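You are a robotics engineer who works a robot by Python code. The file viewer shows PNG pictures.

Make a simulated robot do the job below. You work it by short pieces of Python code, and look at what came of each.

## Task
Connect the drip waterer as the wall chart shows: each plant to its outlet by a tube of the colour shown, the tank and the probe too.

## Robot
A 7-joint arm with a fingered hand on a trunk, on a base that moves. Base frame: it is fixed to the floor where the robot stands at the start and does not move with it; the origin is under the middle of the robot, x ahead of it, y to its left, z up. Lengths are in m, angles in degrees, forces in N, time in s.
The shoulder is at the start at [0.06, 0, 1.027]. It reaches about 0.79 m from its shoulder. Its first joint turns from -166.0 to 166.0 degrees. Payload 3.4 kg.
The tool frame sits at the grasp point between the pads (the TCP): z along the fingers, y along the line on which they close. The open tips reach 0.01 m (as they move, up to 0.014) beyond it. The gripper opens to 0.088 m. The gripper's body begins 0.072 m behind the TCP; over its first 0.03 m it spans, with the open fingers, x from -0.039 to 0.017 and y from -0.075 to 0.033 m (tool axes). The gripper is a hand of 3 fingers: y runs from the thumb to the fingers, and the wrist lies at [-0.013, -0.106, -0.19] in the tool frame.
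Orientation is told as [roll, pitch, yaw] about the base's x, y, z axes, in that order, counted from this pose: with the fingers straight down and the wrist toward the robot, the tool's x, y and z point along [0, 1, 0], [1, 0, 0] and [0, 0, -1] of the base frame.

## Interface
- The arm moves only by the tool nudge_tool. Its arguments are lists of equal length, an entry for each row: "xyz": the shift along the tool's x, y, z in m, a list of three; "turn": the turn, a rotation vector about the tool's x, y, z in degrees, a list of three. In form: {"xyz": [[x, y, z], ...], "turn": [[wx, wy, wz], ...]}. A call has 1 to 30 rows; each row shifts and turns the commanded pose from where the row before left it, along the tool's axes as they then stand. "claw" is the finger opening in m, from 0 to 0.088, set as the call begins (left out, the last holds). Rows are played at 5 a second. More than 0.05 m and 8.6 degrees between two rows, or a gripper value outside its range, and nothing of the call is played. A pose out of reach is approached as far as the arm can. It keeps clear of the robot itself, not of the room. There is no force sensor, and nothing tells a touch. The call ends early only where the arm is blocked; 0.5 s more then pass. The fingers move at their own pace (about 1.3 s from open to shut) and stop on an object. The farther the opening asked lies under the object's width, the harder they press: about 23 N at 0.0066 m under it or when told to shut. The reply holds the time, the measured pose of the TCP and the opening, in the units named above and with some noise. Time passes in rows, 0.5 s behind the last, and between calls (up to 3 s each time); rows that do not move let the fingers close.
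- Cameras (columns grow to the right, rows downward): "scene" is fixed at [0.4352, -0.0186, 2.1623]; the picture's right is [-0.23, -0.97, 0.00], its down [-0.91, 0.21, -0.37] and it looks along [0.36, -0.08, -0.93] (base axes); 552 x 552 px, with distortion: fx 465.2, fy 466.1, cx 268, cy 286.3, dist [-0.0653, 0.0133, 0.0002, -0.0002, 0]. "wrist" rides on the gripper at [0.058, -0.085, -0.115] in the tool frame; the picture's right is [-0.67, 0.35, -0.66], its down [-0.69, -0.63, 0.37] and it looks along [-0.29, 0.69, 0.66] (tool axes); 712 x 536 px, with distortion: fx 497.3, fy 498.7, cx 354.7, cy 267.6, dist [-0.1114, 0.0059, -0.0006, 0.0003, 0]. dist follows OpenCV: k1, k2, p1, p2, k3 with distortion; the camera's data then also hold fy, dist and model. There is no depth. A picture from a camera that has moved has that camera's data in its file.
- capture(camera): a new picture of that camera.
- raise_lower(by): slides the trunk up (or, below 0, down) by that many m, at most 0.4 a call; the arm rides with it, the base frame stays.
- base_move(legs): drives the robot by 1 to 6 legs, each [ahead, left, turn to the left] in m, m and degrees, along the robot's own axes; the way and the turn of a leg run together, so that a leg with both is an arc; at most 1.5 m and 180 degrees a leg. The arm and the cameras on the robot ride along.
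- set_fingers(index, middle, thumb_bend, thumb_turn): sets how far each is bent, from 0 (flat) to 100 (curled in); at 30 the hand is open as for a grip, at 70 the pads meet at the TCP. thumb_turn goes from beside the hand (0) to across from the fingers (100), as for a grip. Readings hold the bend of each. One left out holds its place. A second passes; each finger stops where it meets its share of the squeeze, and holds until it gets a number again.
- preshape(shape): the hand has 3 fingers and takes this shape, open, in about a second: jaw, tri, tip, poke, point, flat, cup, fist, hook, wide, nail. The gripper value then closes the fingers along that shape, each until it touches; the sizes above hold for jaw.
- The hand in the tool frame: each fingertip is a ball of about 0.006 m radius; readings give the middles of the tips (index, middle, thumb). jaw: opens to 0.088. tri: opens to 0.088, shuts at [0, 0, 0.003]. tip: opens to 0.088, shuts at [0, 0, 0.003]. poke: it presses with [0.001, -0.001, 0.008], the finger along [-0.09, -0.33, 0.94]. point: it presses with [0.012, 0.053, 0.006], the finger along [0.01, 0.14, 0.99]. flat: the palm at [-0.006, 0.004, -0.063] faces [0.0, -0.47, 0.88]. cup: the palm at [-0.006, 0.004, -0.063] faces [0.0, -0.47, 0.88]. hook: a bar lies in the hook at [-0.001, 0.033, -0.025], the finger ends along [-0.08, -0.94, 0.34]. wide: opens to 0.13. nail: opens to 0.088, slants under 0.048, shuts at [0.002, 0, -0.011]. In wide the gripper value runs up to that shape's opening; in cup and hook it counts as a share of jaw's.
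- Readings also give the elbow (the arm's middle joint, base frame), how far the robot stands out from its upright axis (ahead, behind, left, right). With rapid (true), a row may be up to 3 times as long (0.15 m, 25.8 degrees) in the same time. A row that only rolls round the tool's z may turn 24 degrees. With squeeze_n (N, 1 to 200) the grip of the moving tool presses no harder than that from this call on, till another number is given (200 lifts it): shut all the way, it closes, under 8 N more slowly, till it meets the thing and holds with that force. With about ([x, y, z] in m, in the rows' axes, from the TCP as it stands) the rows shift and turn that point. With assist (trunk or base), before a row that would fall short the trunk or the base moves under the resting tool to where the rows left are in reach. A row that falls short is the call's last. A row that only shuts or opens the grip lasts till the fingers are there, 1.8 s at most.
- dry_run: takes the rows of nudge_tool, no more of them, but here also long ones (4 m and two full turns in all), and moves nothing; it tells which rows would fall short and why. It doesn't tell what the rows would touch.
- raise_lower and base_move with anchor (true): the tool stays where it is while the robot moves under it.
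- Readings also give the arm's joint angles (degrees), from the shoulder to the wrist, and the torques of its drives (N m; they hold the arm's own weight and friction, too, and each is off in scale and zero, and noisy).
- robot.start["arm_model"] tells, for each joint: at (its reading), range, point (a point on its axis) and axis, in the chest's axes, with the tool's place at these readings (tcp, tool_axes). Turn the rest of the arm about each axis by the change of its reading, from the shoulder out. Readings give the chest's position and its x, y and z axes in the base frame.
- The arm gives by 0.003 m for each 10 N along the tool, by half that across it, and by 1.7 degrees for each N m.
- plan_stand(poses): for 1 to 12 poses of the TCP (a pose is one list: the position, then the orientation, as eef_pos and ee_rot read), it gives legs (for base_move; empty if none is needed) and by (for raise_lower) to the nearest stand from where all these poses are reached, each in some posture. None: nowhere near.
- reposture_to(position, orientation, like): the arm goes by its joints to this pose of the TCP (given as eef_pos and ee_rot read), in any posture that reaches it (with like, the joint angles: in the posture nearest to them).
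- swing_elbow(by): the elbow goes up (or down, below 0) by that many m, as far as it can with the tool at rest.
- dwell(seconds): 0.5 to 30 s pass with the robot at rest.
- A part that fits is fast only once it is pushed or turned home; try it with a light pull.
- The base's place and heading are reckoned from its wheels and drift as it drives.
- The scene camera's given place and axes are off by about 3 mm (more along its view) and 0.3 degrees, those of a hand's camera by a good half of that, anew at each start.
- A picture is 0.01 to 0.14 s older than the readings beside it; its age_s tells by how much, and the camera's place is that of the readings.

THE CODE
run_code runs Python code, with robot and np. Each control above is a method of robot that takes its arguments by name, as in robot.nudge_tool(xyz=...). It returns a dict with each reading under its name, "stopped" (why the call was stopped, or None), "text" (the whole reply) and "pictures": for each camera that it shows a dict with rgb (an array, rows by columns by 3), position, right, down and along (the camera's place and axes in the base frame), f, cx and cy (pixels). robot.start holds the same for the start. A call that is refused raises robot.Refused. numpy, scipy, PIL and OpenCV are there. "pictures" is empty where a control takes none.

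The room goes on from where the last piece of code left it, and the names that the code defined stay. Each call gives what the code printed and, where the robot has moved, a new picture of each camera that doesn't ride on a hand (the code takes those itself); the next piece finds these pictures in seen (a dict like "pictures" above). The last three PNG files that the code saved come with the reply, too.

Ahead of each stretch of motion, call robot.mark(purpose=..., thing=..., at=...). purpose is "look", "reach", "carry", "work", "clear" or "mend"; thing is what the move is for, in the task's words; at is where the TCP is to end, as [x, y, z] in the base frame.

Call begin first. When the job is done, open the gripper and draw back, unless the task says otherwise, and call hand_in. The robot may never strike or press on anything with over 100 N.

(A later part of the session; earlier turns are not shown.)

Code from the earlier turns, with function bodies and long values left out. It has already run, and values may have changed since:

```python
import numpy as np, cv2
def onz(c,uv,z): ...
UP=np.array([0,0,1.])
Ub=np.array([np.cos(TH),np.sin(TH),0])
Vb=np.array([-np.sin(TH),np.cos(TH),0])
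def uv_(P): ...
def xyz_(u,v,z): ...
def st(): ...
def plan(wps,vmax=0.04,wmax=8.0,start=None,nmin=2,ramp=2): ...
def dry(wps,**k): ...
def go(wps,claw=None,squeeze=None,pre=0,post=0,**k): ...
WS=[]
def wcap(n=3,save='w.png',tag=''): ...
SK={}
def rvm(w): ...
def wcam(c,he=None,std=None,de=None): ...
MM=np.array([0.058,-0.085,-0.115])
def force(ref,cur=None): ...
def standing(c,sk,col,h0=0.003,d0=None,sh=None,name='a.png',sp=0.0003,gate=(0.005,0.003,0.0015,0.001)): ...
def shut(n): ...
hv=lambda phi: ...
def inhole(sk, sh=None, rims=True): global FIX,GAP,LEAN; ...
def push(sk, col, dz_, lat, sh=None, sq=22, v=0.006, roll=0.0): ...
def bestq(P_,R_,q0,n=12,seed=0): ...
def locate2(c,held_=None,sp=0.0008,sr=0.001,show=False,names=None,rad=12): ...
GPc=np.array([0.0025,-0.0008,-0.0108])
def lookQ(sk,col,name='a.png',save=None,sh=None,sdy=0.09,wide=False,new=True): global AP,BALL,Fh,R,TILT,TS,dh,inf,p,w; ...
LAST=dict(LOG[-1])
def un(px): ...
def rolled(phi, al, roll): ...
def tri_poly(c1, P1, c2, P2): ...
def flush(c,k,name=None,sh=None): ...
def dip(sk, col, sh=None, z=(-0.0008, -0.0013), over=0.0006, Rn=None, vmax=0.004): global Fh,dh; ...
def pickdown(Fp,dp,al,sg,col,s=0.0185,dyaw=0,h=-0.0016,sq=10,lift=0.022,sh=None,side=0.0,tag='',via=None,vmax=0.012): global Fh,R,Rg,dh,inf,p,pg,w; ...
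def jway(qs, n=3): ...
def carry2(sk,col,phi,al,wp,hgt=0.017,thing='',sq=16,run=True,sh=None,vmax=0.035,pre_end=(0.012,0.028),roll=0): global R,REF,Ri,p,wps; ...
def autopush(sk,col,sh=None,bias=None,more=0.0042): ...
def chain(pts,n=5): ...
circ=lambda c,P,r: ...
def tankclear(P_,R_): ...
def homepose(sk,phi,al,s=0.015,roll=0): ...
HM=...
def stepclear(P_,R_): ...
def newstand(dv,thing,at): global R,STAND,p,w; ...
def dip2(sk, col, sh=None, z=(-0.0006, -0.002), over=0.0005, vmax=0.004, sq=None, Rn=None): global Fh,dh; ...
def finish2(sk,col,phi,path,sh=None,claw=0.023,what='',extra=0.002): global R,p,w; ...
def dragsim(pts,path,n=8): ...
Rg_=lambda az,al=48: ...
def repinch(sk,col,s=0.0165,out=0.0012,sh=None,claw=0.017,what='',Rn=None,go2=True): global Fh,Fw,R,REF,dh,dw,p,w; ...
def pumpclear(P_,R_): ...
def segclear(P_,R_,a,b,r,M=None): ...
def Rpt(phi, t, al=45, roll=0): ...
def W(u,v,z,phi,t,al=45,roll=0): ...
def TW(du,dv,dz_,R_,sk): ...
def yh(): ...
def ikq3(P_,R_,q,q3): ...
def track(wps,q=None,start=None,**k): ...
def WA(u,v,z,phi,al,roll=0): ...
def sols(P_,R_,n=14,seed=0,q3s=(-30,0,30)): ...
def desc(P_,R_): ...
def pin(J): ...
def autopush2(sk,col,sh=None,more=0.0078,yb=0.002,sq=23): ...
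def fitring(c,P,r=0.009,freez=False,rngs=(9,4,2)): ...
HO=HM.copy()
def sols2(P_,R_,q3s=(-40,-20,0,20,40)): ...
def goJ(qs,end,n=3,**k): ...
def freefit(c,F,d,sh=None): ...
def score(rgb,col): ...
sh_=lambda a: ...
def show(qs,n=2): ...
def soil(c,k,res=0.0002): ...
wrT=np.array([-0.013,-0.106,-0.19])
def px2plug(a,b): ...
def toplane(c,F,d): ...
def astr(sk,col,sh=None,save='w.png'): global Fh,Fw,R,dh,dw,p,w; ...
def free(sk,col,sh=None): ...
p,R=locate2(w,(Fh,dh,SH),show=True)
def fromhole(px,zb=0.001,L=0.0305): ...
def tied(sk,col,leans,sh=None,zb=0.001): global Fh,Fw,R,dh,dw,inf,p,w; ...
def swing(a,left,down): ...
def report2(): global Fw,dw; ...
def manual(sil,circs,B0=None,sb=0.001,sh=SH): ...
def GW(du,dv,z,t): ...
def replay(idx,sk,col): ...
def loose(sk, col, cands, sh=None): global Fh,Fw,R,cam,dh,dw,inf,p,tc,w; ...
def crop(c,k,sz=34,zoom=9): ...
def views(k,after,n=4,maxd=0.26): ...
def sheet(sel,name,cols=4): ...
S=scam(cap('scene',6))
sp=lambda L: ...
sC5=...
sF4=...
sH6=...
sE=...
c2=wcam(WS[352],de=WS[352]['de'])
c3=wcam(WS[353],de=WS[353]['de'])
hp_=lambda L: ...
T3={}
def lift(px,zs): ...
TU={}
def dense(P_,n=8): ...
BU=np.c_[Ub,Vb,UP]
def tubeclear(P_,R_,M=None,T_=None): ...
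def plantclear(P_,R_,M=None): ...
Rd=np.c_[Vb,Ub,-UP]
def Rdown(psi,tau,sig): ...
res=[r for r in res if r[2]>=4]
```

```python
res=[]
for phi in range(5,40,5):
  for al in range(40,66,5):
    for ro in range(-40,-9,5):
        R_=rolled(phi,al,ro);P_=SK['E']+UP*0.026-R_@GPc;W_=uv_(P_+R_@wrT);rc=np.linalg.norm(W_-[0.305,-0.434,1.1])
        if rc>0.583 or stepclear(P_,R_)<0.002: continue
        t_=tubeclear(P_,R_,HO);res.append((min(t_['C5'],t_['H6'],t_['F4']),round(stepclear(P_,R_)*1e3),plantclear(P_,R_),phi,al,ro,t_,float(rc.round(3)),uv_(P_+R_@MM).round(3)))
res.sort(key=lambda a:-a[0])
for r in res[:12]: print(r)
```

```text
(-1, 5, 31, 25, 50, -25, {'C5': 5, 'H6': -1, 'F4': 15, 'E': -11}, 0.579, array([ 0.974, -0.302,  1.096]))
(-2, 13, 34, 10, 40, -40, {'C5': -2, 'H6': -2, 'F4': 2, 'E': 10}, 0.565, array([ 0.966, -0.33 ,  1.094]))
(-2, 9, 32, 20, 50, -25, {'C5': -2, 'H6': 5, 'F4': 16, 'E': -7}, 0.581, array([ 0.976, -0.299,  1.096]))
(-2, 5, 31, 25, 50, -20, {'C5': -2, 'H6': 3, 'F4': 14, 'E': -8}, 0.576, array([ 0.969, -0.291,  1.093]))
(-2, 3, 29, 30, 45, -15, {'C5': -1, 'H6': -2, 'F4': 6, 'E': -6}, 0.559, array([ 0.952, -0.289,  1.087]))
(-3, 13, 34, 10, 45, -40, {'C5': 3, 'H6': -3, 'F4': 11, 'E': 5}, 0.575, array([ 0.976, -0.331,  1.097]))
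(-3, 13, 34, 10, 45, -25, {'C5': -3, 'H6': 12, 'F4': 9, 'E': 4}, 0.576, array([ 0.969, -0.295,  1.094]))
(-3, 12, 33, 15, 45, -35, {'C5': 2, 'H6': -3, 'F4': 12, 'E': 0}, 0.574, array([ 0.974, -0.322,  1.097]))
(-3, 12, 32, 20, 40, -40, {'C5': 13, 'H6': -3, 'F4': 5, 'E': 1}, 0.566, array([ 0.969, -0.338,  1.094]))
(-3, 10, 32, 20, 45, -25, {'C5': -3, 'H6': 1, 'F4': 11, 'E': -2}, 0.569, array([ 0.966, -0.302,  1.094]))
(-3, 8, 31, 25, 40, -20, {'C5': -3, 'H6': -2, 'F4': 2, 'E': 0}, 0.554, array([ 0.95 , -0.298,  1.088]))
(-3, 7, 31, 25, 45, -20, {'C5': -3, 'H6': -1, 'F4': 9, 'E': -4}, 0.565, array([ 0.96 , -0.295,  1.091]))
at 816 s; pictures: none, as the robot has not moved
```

```python
def tubeinfo(P_,R_,M=None,keys=None):
    M=HO if M is None else M;X=(P_+M[:,:3]@R_.T)@BU-(xyz_(0,0,0)@BU);out=[]
    for k,L in TU.items():
        if keys and k not in keys: continue
        Ld=dense(L);D_=np.linalg.norm(X[:,None]-Ld[None],axis=2)-M[:,3:4]-0.003;i,j=np.unravel_index(D_.argmin(),D_.shape)
        if D_.min()<0.006: n=Ld[j]-X[i];out.append('%s %d part%s push%s'%(k,D_.min()*1e3,(M[i,:3]*1e3).round().astype(int).tolist(),(n/np.linalg.norm(n)).round(1).tolist()))
    return '; '.join(out)
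def walk(wps,n=2,**k):
    x_,t_,poses=plan(wps,start=(p,R),**k)
    for P_,R_ in poses[::n]+[poses[-1]]: print(uv_(P_+R_@GPc).round(3),'step %d'%(stepclear(P_,R_)*1e3),tubeinfo(P_,R_))
for ro in (-14,-22):
    print('roll',ro)
    wps=[WA(0.845,-0.365,1.02,25,58,-8),WA(0.90,-0.343,1.06,22,50,-22),WA(0.955,-0.326,1.015,22,47,-22),WA(0.985,-0.322,0.968,22,47,ro),WA(1.008,-0.317,0.949,22,47,ro)]
    walk(wps,n=1,vmax=0.02)
print(track(wps,start=(p,R))[::2].round())
```

```text
roll -14
[ 0.833 -0.378  0.977] step 178 
[ 0.835 -0.374  0.992] step 179 
[ 0.84  -0.369  1.008] step 180 
[ 0.847 -0.363  1.024] step 178 
[ 0.859 -0.358  1.038] step 172 
[ 0.872 -0.352  1.049] step 165 
[ 0.888 -0.347  1.058] step 156 
[ 0.905 -0.341  1.059] step 142 
[ 0.921 -0.335  1.051] step 125 H6 1 part[5, 44, -29] push[-0.6, -0.3, -0.8]
[ 0.935 -0.331  1.038] step 106 C5 2 part[2, -35, -15] push[0.5, 0.8, -0.4]; H6 -6 part[-12, 32, -38] push[-0.3, -0.7, -0.7]
[ 0.947 -0.327  1.024] step 88 C5 -8 part[2, -41, -22] push[-0.4, 0.8, -0.3]; H6 -7 part[-12, 24, -54] push[-0.4, -0.9, -0.4]
[ 0.959 -0.325  1.01 ] step 70 C5 -7 part[0, -44, -38] push[-0.4, 0.9, 0.0]; H6 -8 part[-11, 18, -68] push[-0.9, -0.1, -0.5]; E -1 part[5, 44, -29] push[0.7, -0.6, -0.5]
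[ 0.969 -0.324  0.994] step 54 C5 0 part[-2, -38, -48] push[-0.7, 0.8, 0.0]; H6 -7 part[-11, 6, -78] push[-0.8, -0.4, -0.3]; E -6 part[6, 41, -37] push[0.6, -0.7, 0.5]
[ 0.978 -0.323  0.977] step 40 H6 -6 part[-11, -6, -89] push[-0.6, -0.6, -0.5]; F4 5 part[-11, -12, -73] push[-0.7, 0.1, -0.7]; E -2 part[7, 29, -54] push[0.7, -0.7, 0.1]
[ 0.99  -0.321  0.963] step 26 C5 0 part[5, -67, -102] push[0.9, 0.4, -0.3]; H6 -1 part[-11, -18, -100] push[-0.6, -0.7, -0.4]; F4 2 part[-11, -25, -82] push[-0.8, 0.1, -0.5]; E -3 part[8, 26, -62] push[0.6, -0.3, 0.7]
[ 1.002 -0.319  0.953] step 14 C5 -5 part[-3, -70, -99] push[-0.1, -1.0, -0.2]; H6 5 part[-11, -30, -110] push[-0.5, -0.7, -0.5]; F4 2 part[-11, -38, -90] push[-0.9, 0.2, -0.5]; E -1 part[5, 18, -68] push[0.6, -0.2, 0.8]
[ 1.008 -0.317  0.949] step 8 C5 -4 part[5, -73, -111] push[-0.6, -0.8, 0.1]; H6 4 part[-28, -30, -129] push[0.3, -0.6, -0.8]; F4 2 part[-11, -50, -98] push[-0.7, -0.1, -0.7]; E 0 part[5, 18, -68] push[0.3, -0.1, 0.9]
[ 1.008 -0.317  0.949] step 8 C5 -4 part[5, -73, -111] push[-0.6, -0.8, 0.1]; H6 4 part[-28, -30, -129] push[0.3, -0.6, -0.8]; F4 2 part[-11, -50, -98] push[-0.7, -0.1, -0.7]; E 0 part[5, 18, -68] push[0.3, -0.1, 0.9]
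roll -22
[ 0.833 -0.378  0.977] step 178 
[ 0.835 -0.374  0.991] step 179 
[ 0.84  -0.369  1.008] step 180 
[ 0.847 -0.363  1.024] step 178 
[ 0.859 -0.358  1.038] step 173 
[ 0.872 -0.352  1.049] step 165 
[ 0.888 -0.347  1.058] step 156 
[ 0.905 -0.341  1.059] step 143 
[ 0.921 -0.336  1.051] step 125 H6 1 part[5, 44, -29] push[-0.5, -0.7, -0.5]
[ 0.935 -0.331  1.038] step 107 C5 2 part[2, -35, -15] push[0.4, 0.6, -0.7]; H6 -6 part[-12, 32, -38] push[-0.3, -0.7, -0.7]
[ 0.947 -0.328  1.024] step 88 C5 -8 part[2, -41, -22] push[-0.3, 0.9, -0.4]; H6 -7 part[-12, 24, -54] push[-0.4, -0.8, -0.4]
[ 0.959 -0.325  1.01 ] step 70 C5 -6 part[0, -44, -38] push[-0.4, 0.9, -0.1]; H6 -8 part[-11, 18, -68] push[-0.9, -0.1, -0.4]; E -1 part[5, 44, -29] push[0.7, -0.6, -0.4]
[ 0.969 -0.324  0.994] step 54 C5 0 part[-1, -41, -43] push[-0.8, 0.5, 0.0]; H6 -8 part[-11, 6, -78] push[-1.0, -0.2, -0.2]; E -4 part[7, 38, -46] push[0.7, -0.6, -0.3]
[ 0.978 -0.323  0.977] step 40 H6 -7 part[-11, -6, -89] push[-0.9, -0.4, -0.2]; E -3 part[7, 29, -54] push[0.5, -0.6, 0.5]
[ 0.99  -0.321  0.963] step 25 C5 5 part[-3, -70, -99] push[0.7, 0.7, -0.2]; H6 -4 part[-11, -18, -100] push[-0.8, -0.5, -0.3]; E -1 part[5, 18, -68] push[0.6, -0.6, 0.5]
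[ 1.002 -0.318  0.953] step 14 C5 -2 part[-11, -71, -99] push[0.3, 0.9, -0.2]; H6 1 part[-20, -27, -132] push[0.5, -0.6, -0.6]; E 0 part[4, 6, -78] push[0.9, -0.4, 0.3]
[ 1.008 -0.317  0.949] step 8 C5 -3 part[-20, -70, -99] push[0.0, 1.0, -0.1]; H6 -1 part[-20, -27, -132] push[-0.2, -0.7, -0.7]; E -1 part[4, 6, -78] push[0.7, -0.4, 0.6]
[ 1.008 -0.317  0.949] step 8 C5 -3 part[-20, -70, -99] push[0.0, 1.0, -0.1]; H6 -1 part[-20, -27, -132] push[-0.2, -0.7, -0.7]; E -1 part[4, 6, -78] push[0.7, -0.4, 0.6]
[[ -7.  28.  12. 101. 113. -42. -47.   0.]
 [ -2.  23.  15.  99. 124. -37. -48.   0.]
 [  3.  31.  21.  82. 140. -40. -56.   0.]
 [ -2.  47.  18.  65. 136. -38. -52.   0.]
 [ -5.  64.  18.  45. 136. -40. -56.   0.]]
at 816 s; pictures: none, as the robot has not moved
```

```python
wpsE=[WA(0.845,-0.365,1.02,25,58,-8),WA(0.90,-0.343,1.062,22,50,-22),WA(0.955,-0.326,1.017,22,47,-22),WA(0.986,-0.323,0.967,22,47,-17)]
r=dry(wpsE+[WA(1.008,-0.317,0.94,22,47,-17)],start=(p,R),vmax=0.03)
if 'every row' in r['text']:
    robot.mark(purpose='reach',thing='red plug in socket E, to press it fully home',at=list(map(float,WA(1.008,-0.317,0.949,22,47,-17)[0])))
    go(wpsE,start=(p,R),vmax=0.03,claw=0.022);st()
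    w=wcap(n=2,tag='E again');p,R=locate2(w,show=True);standing(w,'E','r',h0=0.001)
```

```text
13 rows: every row is in reach
fingertips at the last pose, as now bent (base frame): [[1.055, -0.155, 0.935], [1.024, -0.159, 0.954], [1.039, -0.13, 0.944]]
t 819.0 uvz [ 0.9897 -0.3197  0.9578] rpy [42.8, 17.1, -58.5] gap 0.0221 q [-6.6, 59.6, 15.6, 51.9, 128.9, -38.6, -49.5] elb [ 0.5494 -0.4012  1.1888]
   tips [[0.0014, 0.0169, -0.0105], [-0.007, -0.0032, -0.0398], [0.0017, -0.0177, -0.011]] bend [71.0, 93.0, 50.0, 100.0] tq [0.92, -13.52, 0.2, -5.12, -0.34, 0.39, 0.02]
de [ 0.86 -0.4   0.75 -0.19 -0.43  0.82] sd [0.25 0.2  0.26] ['G'] {'E': (20, 0.25), 'F': (10, 0.18)} {'Es0': [0.5, -0.1], 'Es1': [-0.3, 0.5], 'Es2': [0.6, -0.1], 'Fs0': [-0.1, 0.3], 'Fs1': [0.1, 0.3], 'Fs2': [0.4, 0.3]}
standing: gap 1.2 tilt [ 2.1 -0.1] rear [-0.6 -0.1 25.5] 76 0.16 [0.36 0.09 0.78 0.56 0.29]
at 819 s; pictures: scene, w.png, a.png
```

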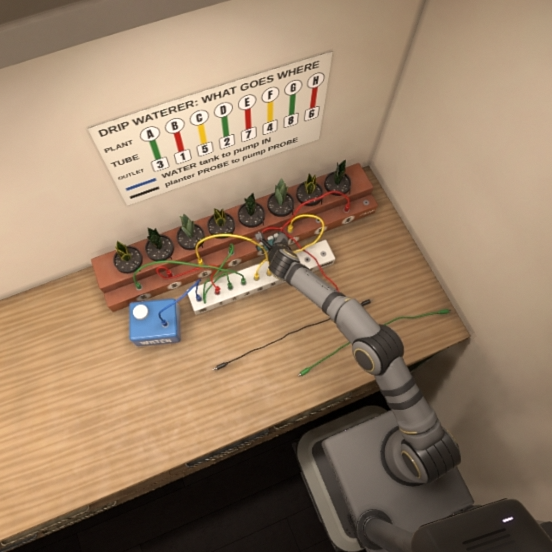

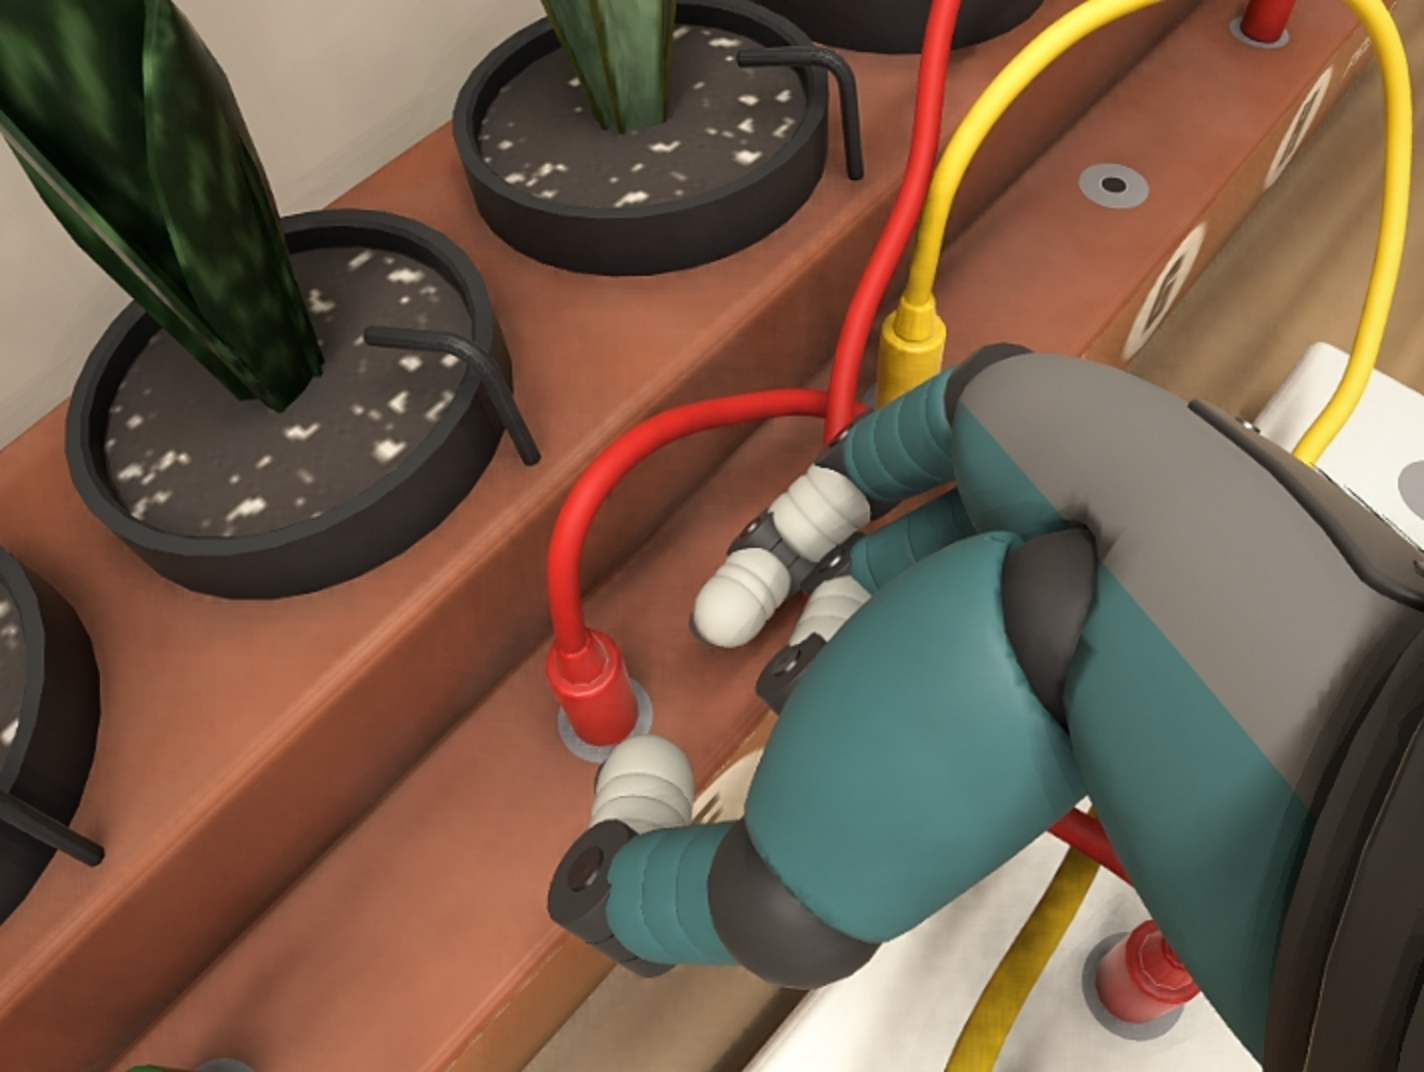

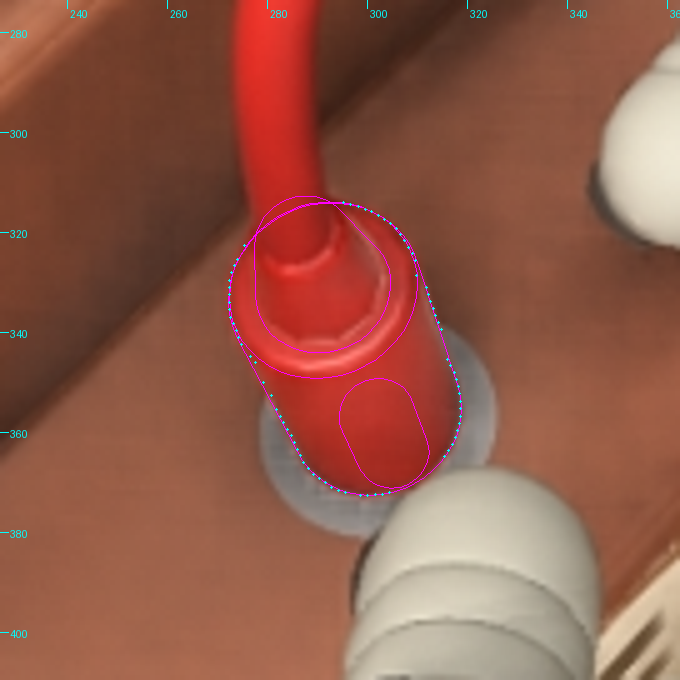

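```python
Rn=rolled(22,47,-14);hh=hv(22);Pc=SK['E']+UP*0.0187-Ub*0.0004-hh*0.0008;pe=Pc-Rn@GPc
print(stepclear(pe,Rn),tubeinfo(pe,Rn))
robot.mark(purpose='work',thing='press the red plug home in socket E',at=list(map(float,pe)))
go([(pe-hh*0.010+UP*0.005,Rn),(pe,Rn)],start=(p,R),vmax=0.01,post=0);REF=dict(LAST)
shut(18);st();print(force(REF))
dh=Rn.T@-UP;Fh=GPc+dh*0.0175;lookQ('E','r',save='w.png',sdy=0.15);inhole('E')
```

```text
0.009472072611319556 C5 -5 part[5, -73, -111] push[-0.4, -0.9, 0.2]; H6 4 part[-28, -30, -129] push[0.4, -0.5, -0.7]; F4 1 part[-11, -50, -98] push[-0.7, -0.0, -0.8]; E 0 part[5, 18, -68] push[0.4, -0.1, 0.9]
t 822.0 uvz [ 1.0113 -0.3164  0.9381] rpy [42.7, 14.0, -58.7] gap 0.0086 q [-9.3, 69.7, 15.2, 37.5, 127.6, -42.0, -52.8] elb [ 0.561  -0.3888  1.1484]
   tips [[0.0025, 0.0107, -0.0086], [-0.0069, -0.0029, -0.0428], [0.0022, -0.0126, -0.0132]] bend [73.0, 95.0, 50.0, 100.0] tq [-1.31, -16.16, 1.2, -5.04, -0.01, 1.01, 0.06]
[-4.3  2.9  3.4]
held al 45.9 dy 0.121 s -18.8 out 2.4 n 49 med 0.18 scores [50, 50, 49, 48, 28, 8] x idx 2.5 thumb 2.2
   sd [0.2 0.2 0.3] tip-sock [-0.4  0.4 -9.8] ball [-0.2  0.1 -7. ] tilt [-3.8  6.1] axis at pinch [ 1.4 -2.5 17.8] t 822.0
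   in hole: gap -0.6 lean [ 3.8 -6.4] fix [-1.4  2.4] {'n': 44, 'med': 0.15, 'dl': np.float64(-0.02)}
at 822 s; pictures: scene, w.png, a.png
```

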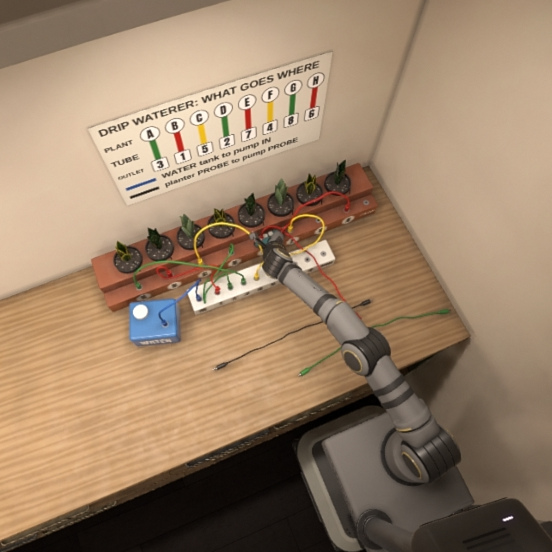

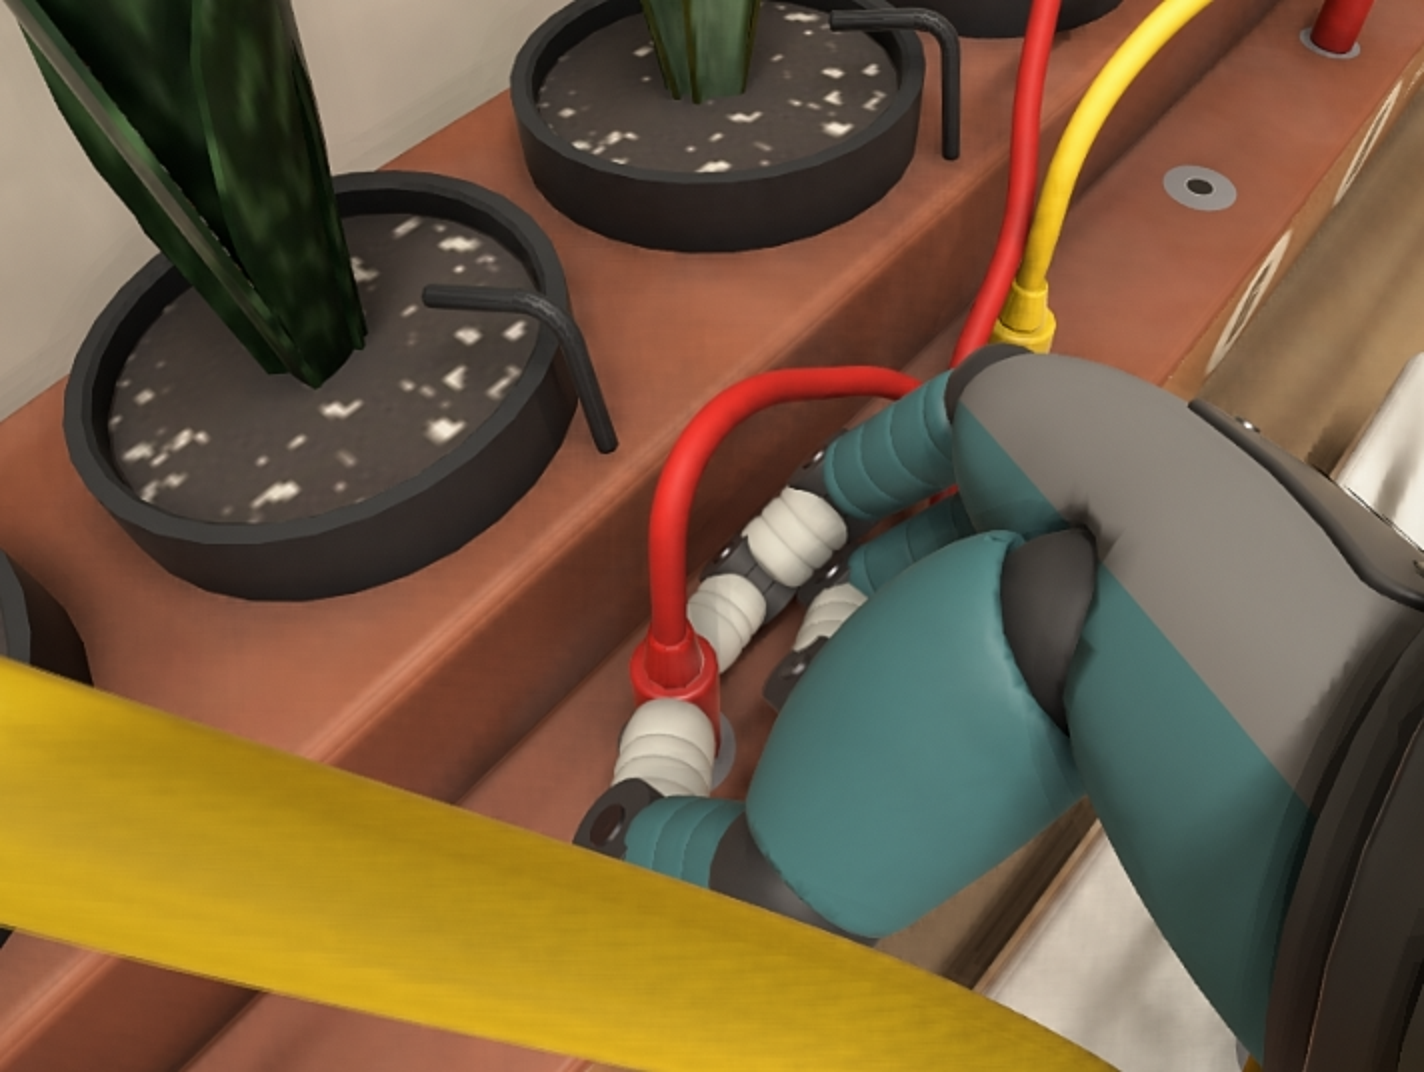

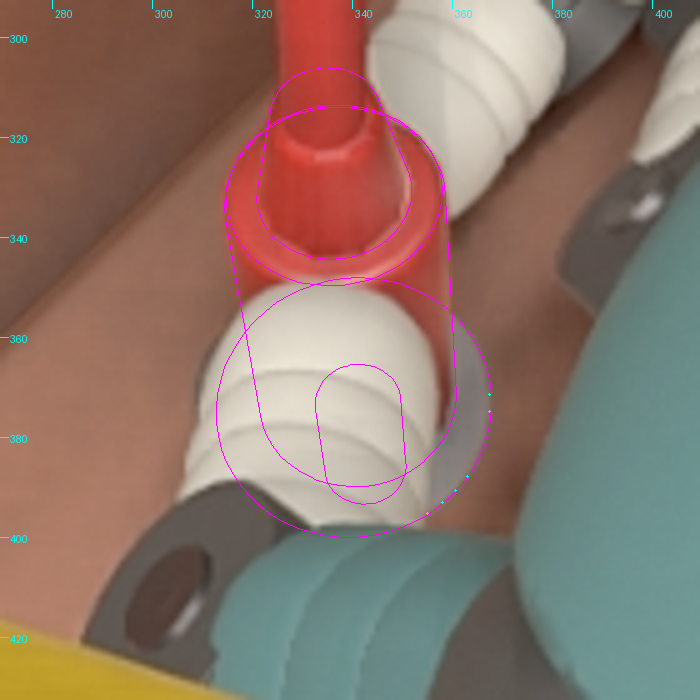

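```python
push('E','r',0.0062,FIX*0.9,sq=23);st()
```

```text
force [-7.3  7.  -8. ]
held al 46.4 dy 0.109 s -18.2 out 1.7 n 56 med 0.20 scores [50, 48, 48, 48, 47, 47] x idx 1.7 thumb 2.6
   sd [0.2 0.2 0.3] tip-sock [-0.1  0.4 -9.7] ball [ 0.1  0.  -6.9] tilt [-3.2  6.9] axis at pinch [ 1.5 -2.9 17.3] t 823.0
   in hole: gap -0.3 lean [ 3.6 -7.4] fix [-1.3  2.7] {'n': 49, 'med': 0.13, 'dl': np.float64(-0.03)}
t 823.0 uvz [ 1.0115 -0.3166  0.9384] rpy [43.3, 13.9, -58.7] gap 0.0071 q [-9.5, 69.8, 14.9, 37.5, 127.1, -41.7, -52.0] elb [ 0.561  -0.3888  1.1484]
   tips [[0.0017, 0.0101, -0.0087], [-0.0069, -0.0025, -0.0496], [0.0026, -0.0115, -0.0114]] bend [73.0, 100.0, 50.0, 100.0] tq [-4.65, -7.67, 2.86, 0.84, 1.2, 0.14, -0.26]
at 823 s; pictures: scene, a.png
```

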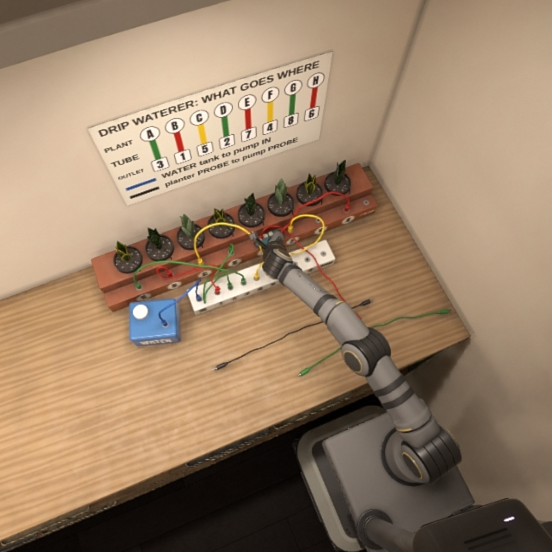

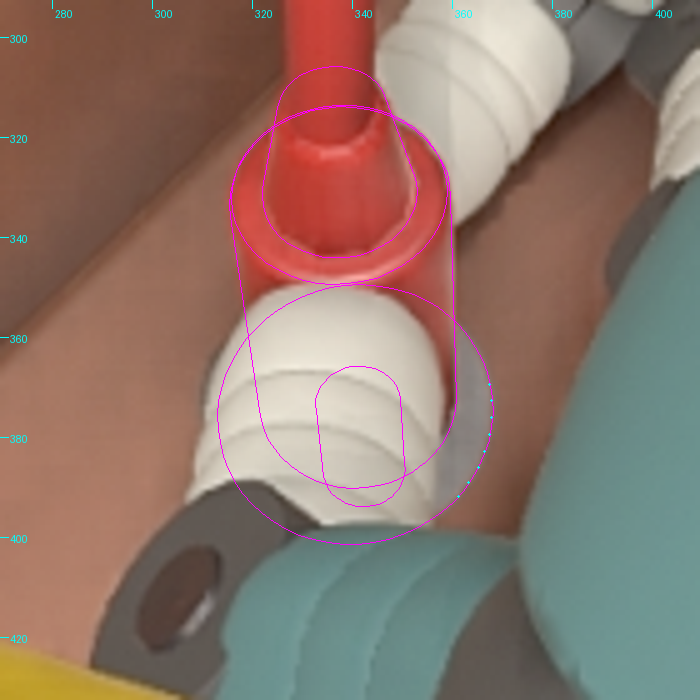

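```python
a_=-(R@dh);ax=np.cross(a_,UP);M_=rvm(ax/np.linalg.norm(ax)*np.arcsin(np.linalg.norm(ax))*1.05)
Pn=SK['E']+M_@(p-SK['E'])-(Ub*-0.0012+Vb*0.002)*0.7-UP*0.0018;Rn=M_@R
print(desc(Pn,Rn),tubeinfo(Pn,Rn,HM),stepclear(Pn,Rn))
go([(Pn,Rn)],start=(p,R),vmax=0.004,wmax=3,post=0);print('force',force(REF));st();lookQ('E','r',save='w.png',sdy=0.15);inhole('E')
```

```text
pos [ 1.007 -0.319  0.947] phi 22 roll -6 plugdown 90 cam [ 0.951 -0.264  1.068] tank 0.230 pump 0.045 C5 -6 part[15, -63, -119] push[-0.8, -0.6, -0.1]; H6 4 part[-34, -35, -125] push[0.3, -0.5, -0.8]; F4 -6 part[-11, -50, -98] push[-0.8, -0.1, -0.6]; E 0 part[5, 18, -68] push[0.5, -0.3, 0.8] 0.009821271155704643
force [-8.3  3.7 -8.1]
t 824.5 uvz [ 1.0102 -0.316   0.9379] rpy [43.7, 5.9, -58.3] gap 0.0071 q [-13.5, 68.9, 8.3, 41.2, 120.4, -40.4, -44.4] elb [ 0.5572 -0.3749  1.1471]
   tips [[0.0017, 0.0101, -0.0087], [-0.0069, -0.0025, -0.0496], [0.0026, -0.0108, -0.0123]] bend [73.0, 100.0, 50.0, 100.0] tq [-2.7, -7.58, 1.92, 1.05, 0.98, 0.06, -0.24]
held al 46.2 dy 0.060 s -17.8 out 2.2 n 55 med 0.20 scores [49, 48, 47, 45, 44, 43] x idx 1.7 thumb 2.6
   sd [0.3 0.2 0.3] tip-sock [  0.4  -0.3 -11.1] ball [ 0.5 -0.4 -8.3] tilt [-1.1  2.2] axis at pinch [ 1.  -1.4 15.8] t 824.5
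   in hole: gap -1.4 lean [ 1.7 -2.6] fix [-0.6  0.9] {'n': 50, 'med': 0.3, 'dl': np.float64(-0.05)}
at 824 s; pictures: scene, w.png, a.png
```

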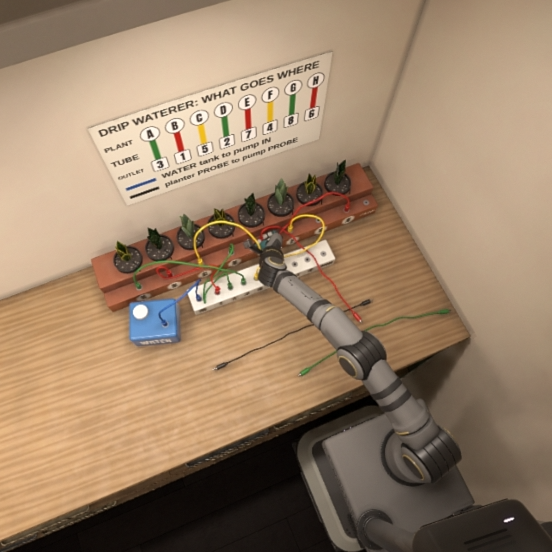

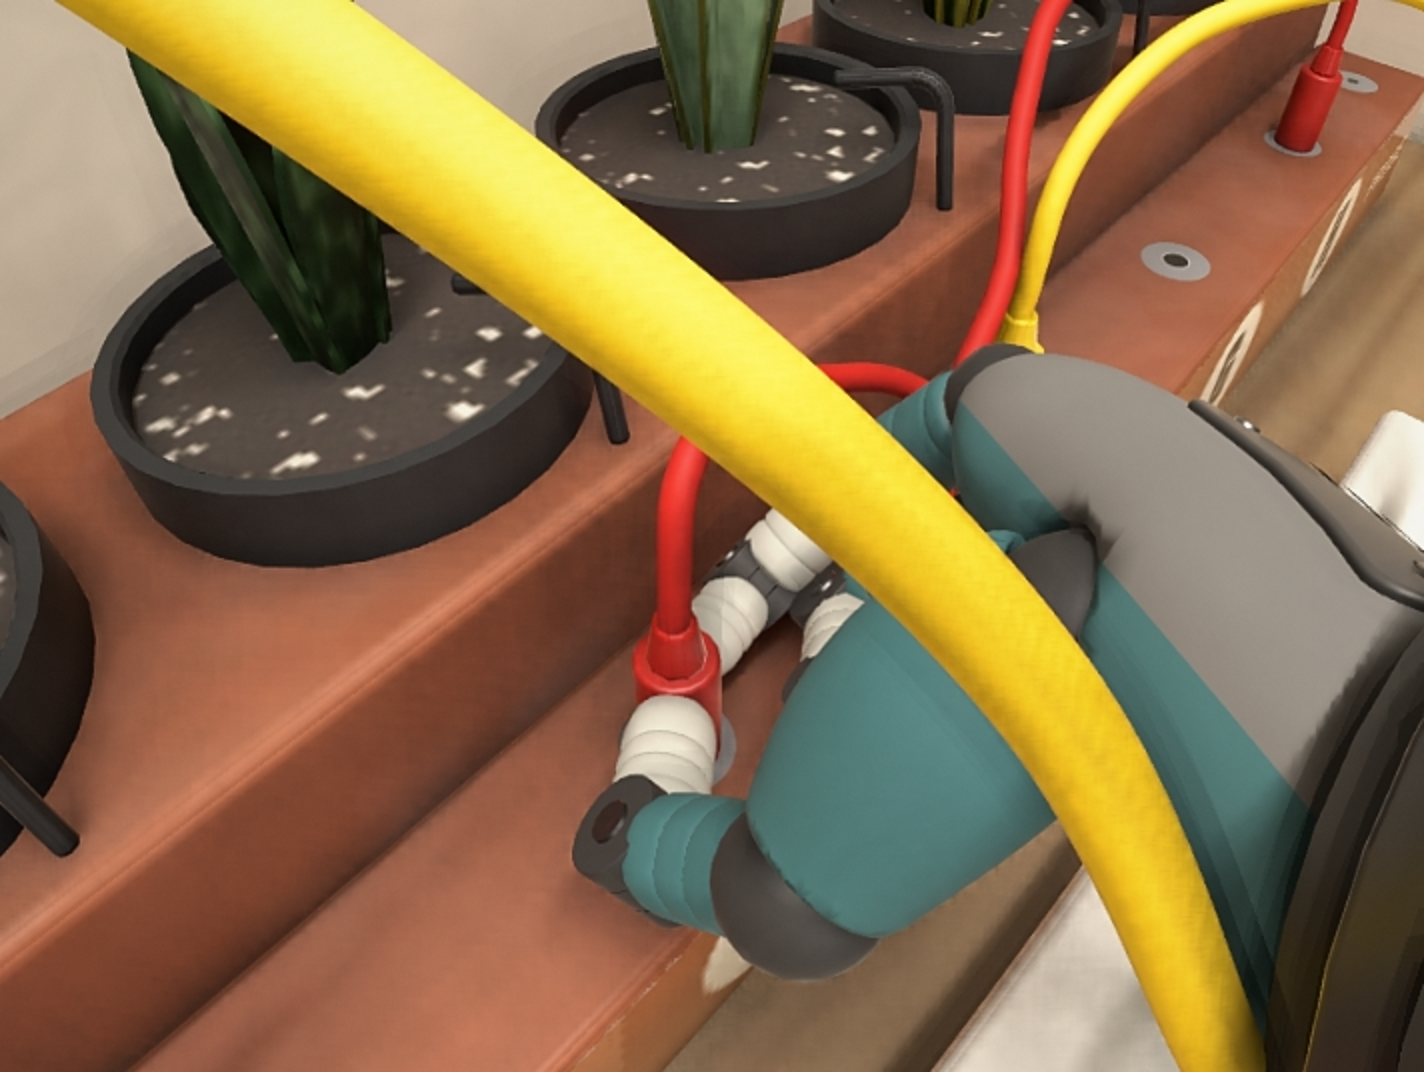

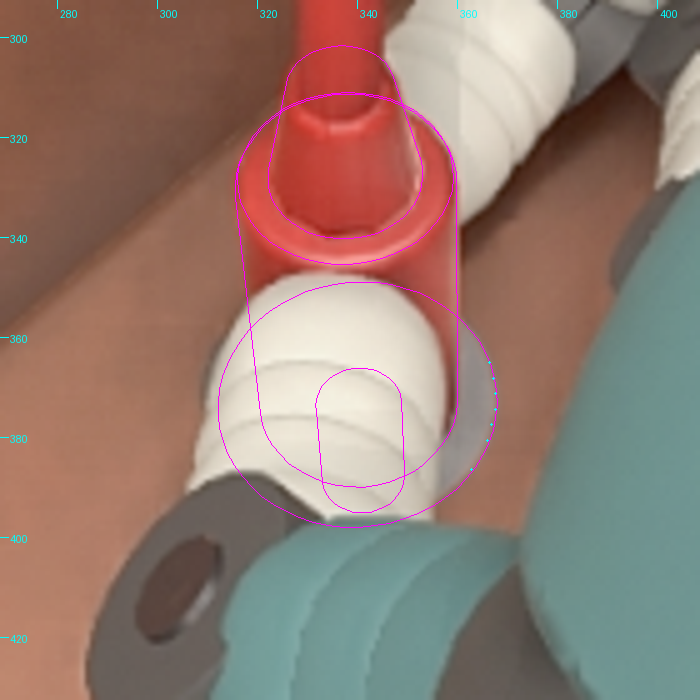

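```python
push('E','r',0.002,FIX*0.8,sq=24,roll=0.8);st()
```

```text
force [-8.4  4.3 -9.7]
held al 45.5 dy 0.045 s -17.3 out 2.3 n 53 med 0.19 scores [53, 52, 52, 48, 48, 46] x idx 1.7 thumb 2.6
   sd [0.3 0.3 0.3] tip-sock [  0.2  -0.2 -10.6] ball [ 0.2 -0.3 -7.8] tilt [-0.7  0.6] axis at pinch [ 0.5 -0.5 15.7] t 825.4
   in hole: gap -1.4 lean [ 1.  -0.9] fix [-0.3  0.3] {'n': 53, 'med': 0.25, 'dl': np.float64(-0.08)}
t 825.4 uvz [ 1.0101 -0.3157  0.9376] rpy [44.1, 3.5, -58.5] gap 0.0072 q [-15.0, 68.9, 6.0, 42.0, 118.1, -40.2, -41.6] elb [ 0.5561 -0.372   1.1487]
   tips [[0.0017, 0.0101, -0.0087], [-0.0069, -0.0025, -0.0496], [0.0026, -0.0108, -0.0123]] bend [73.0, 100.0, 50.0, 100.0] tq [-3.28, -6.37, 2.28, 1.76, 1.14, 0.25, -0.28]
at 825 s; pictures: scene, a.png
```

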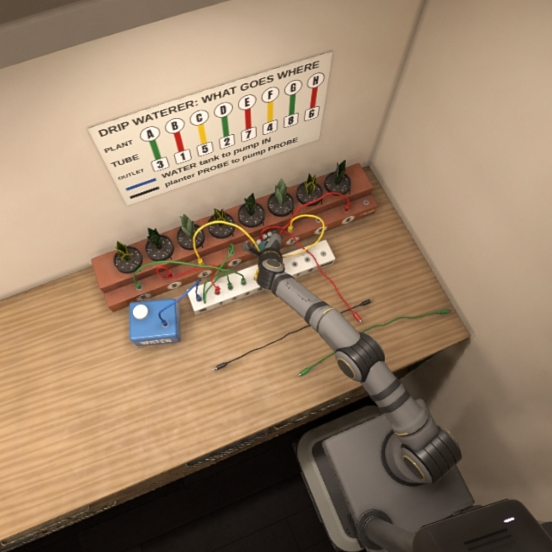

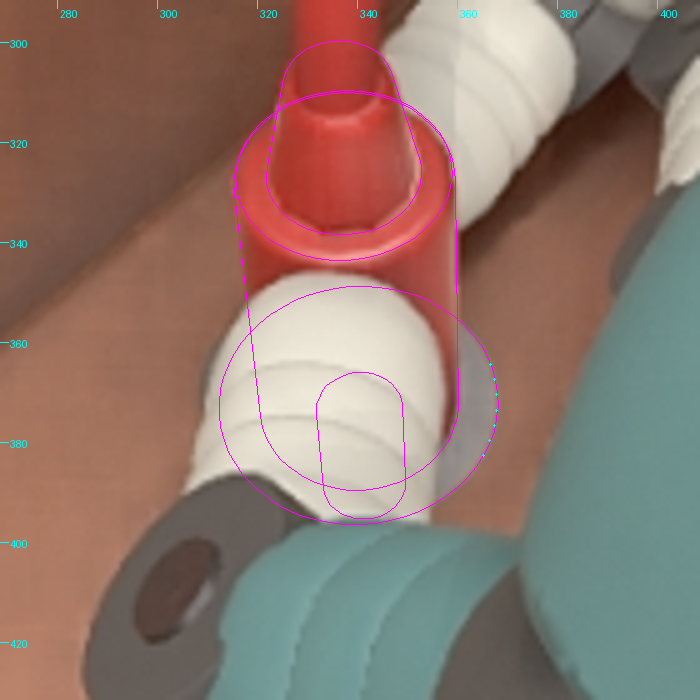

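```python
go([(p+UP*0.0078+Ub*0.0008-Vb*0.0012,R)],start=(p,R),vmax=0.008,post=0);print(force(REF))
wps=[WA(0.988,-0.324,0.964,22,47,-12),WA(0.957,-0.326,1.012,22,47,-20)]
robot.mark(purpose='clear',thing='red plug in socket E',at=list(map(float,WA(0.90,-0.343,1.062,22,50,-22)[0])))
go([(p-hv(22)*0.008+UP*0.003,R)]+wps,start=(p,R),vmax=0.02,claw=0.021,pre=2);st()
w=wcap(n=2,tag='E clear');p,R=locate2(w);standing(w,'E','r',h0=0.0);flush(w,'E');sheet([('E',len(WS)-1),('E',354)],'b.png',2)
```

```text
[-7.4  2.8 -0. ]
t 829.0 uvz [ 0.963  -0.319   1.0019] rpy [42.3, 20.2, -58.8] gap 0.0209 q [-4.1, 48.5, 17.1, 62.6, 134.1, -39.5, -51.4] elb [ 0.5235 -0.412   1.2339]
   tips [[0.0021, 0.0169, -0.0106], [-0.0074, -0.0023, -0.0408], [0.0023, -0.017, -0.0109]] bend [71.0, 93.0, 50.0, 100.0] tq [1.5, -13.45, 0.97, -4.63, -0.08, 0.2, -0.09]
standing: gap -0.2 tilt [ 1.6 -0.3] rear [-0.5  0.1 24.1] 85 0.09 [0.3  0.04 0.66 0.44 0.33]
E ring off [0. 0.] r 9.0 40 | gap -0.1 tilt [ 1.1 -0.2] 86 0.15
at 829 s; pictures: scene, w.png, a.png, b.png
```

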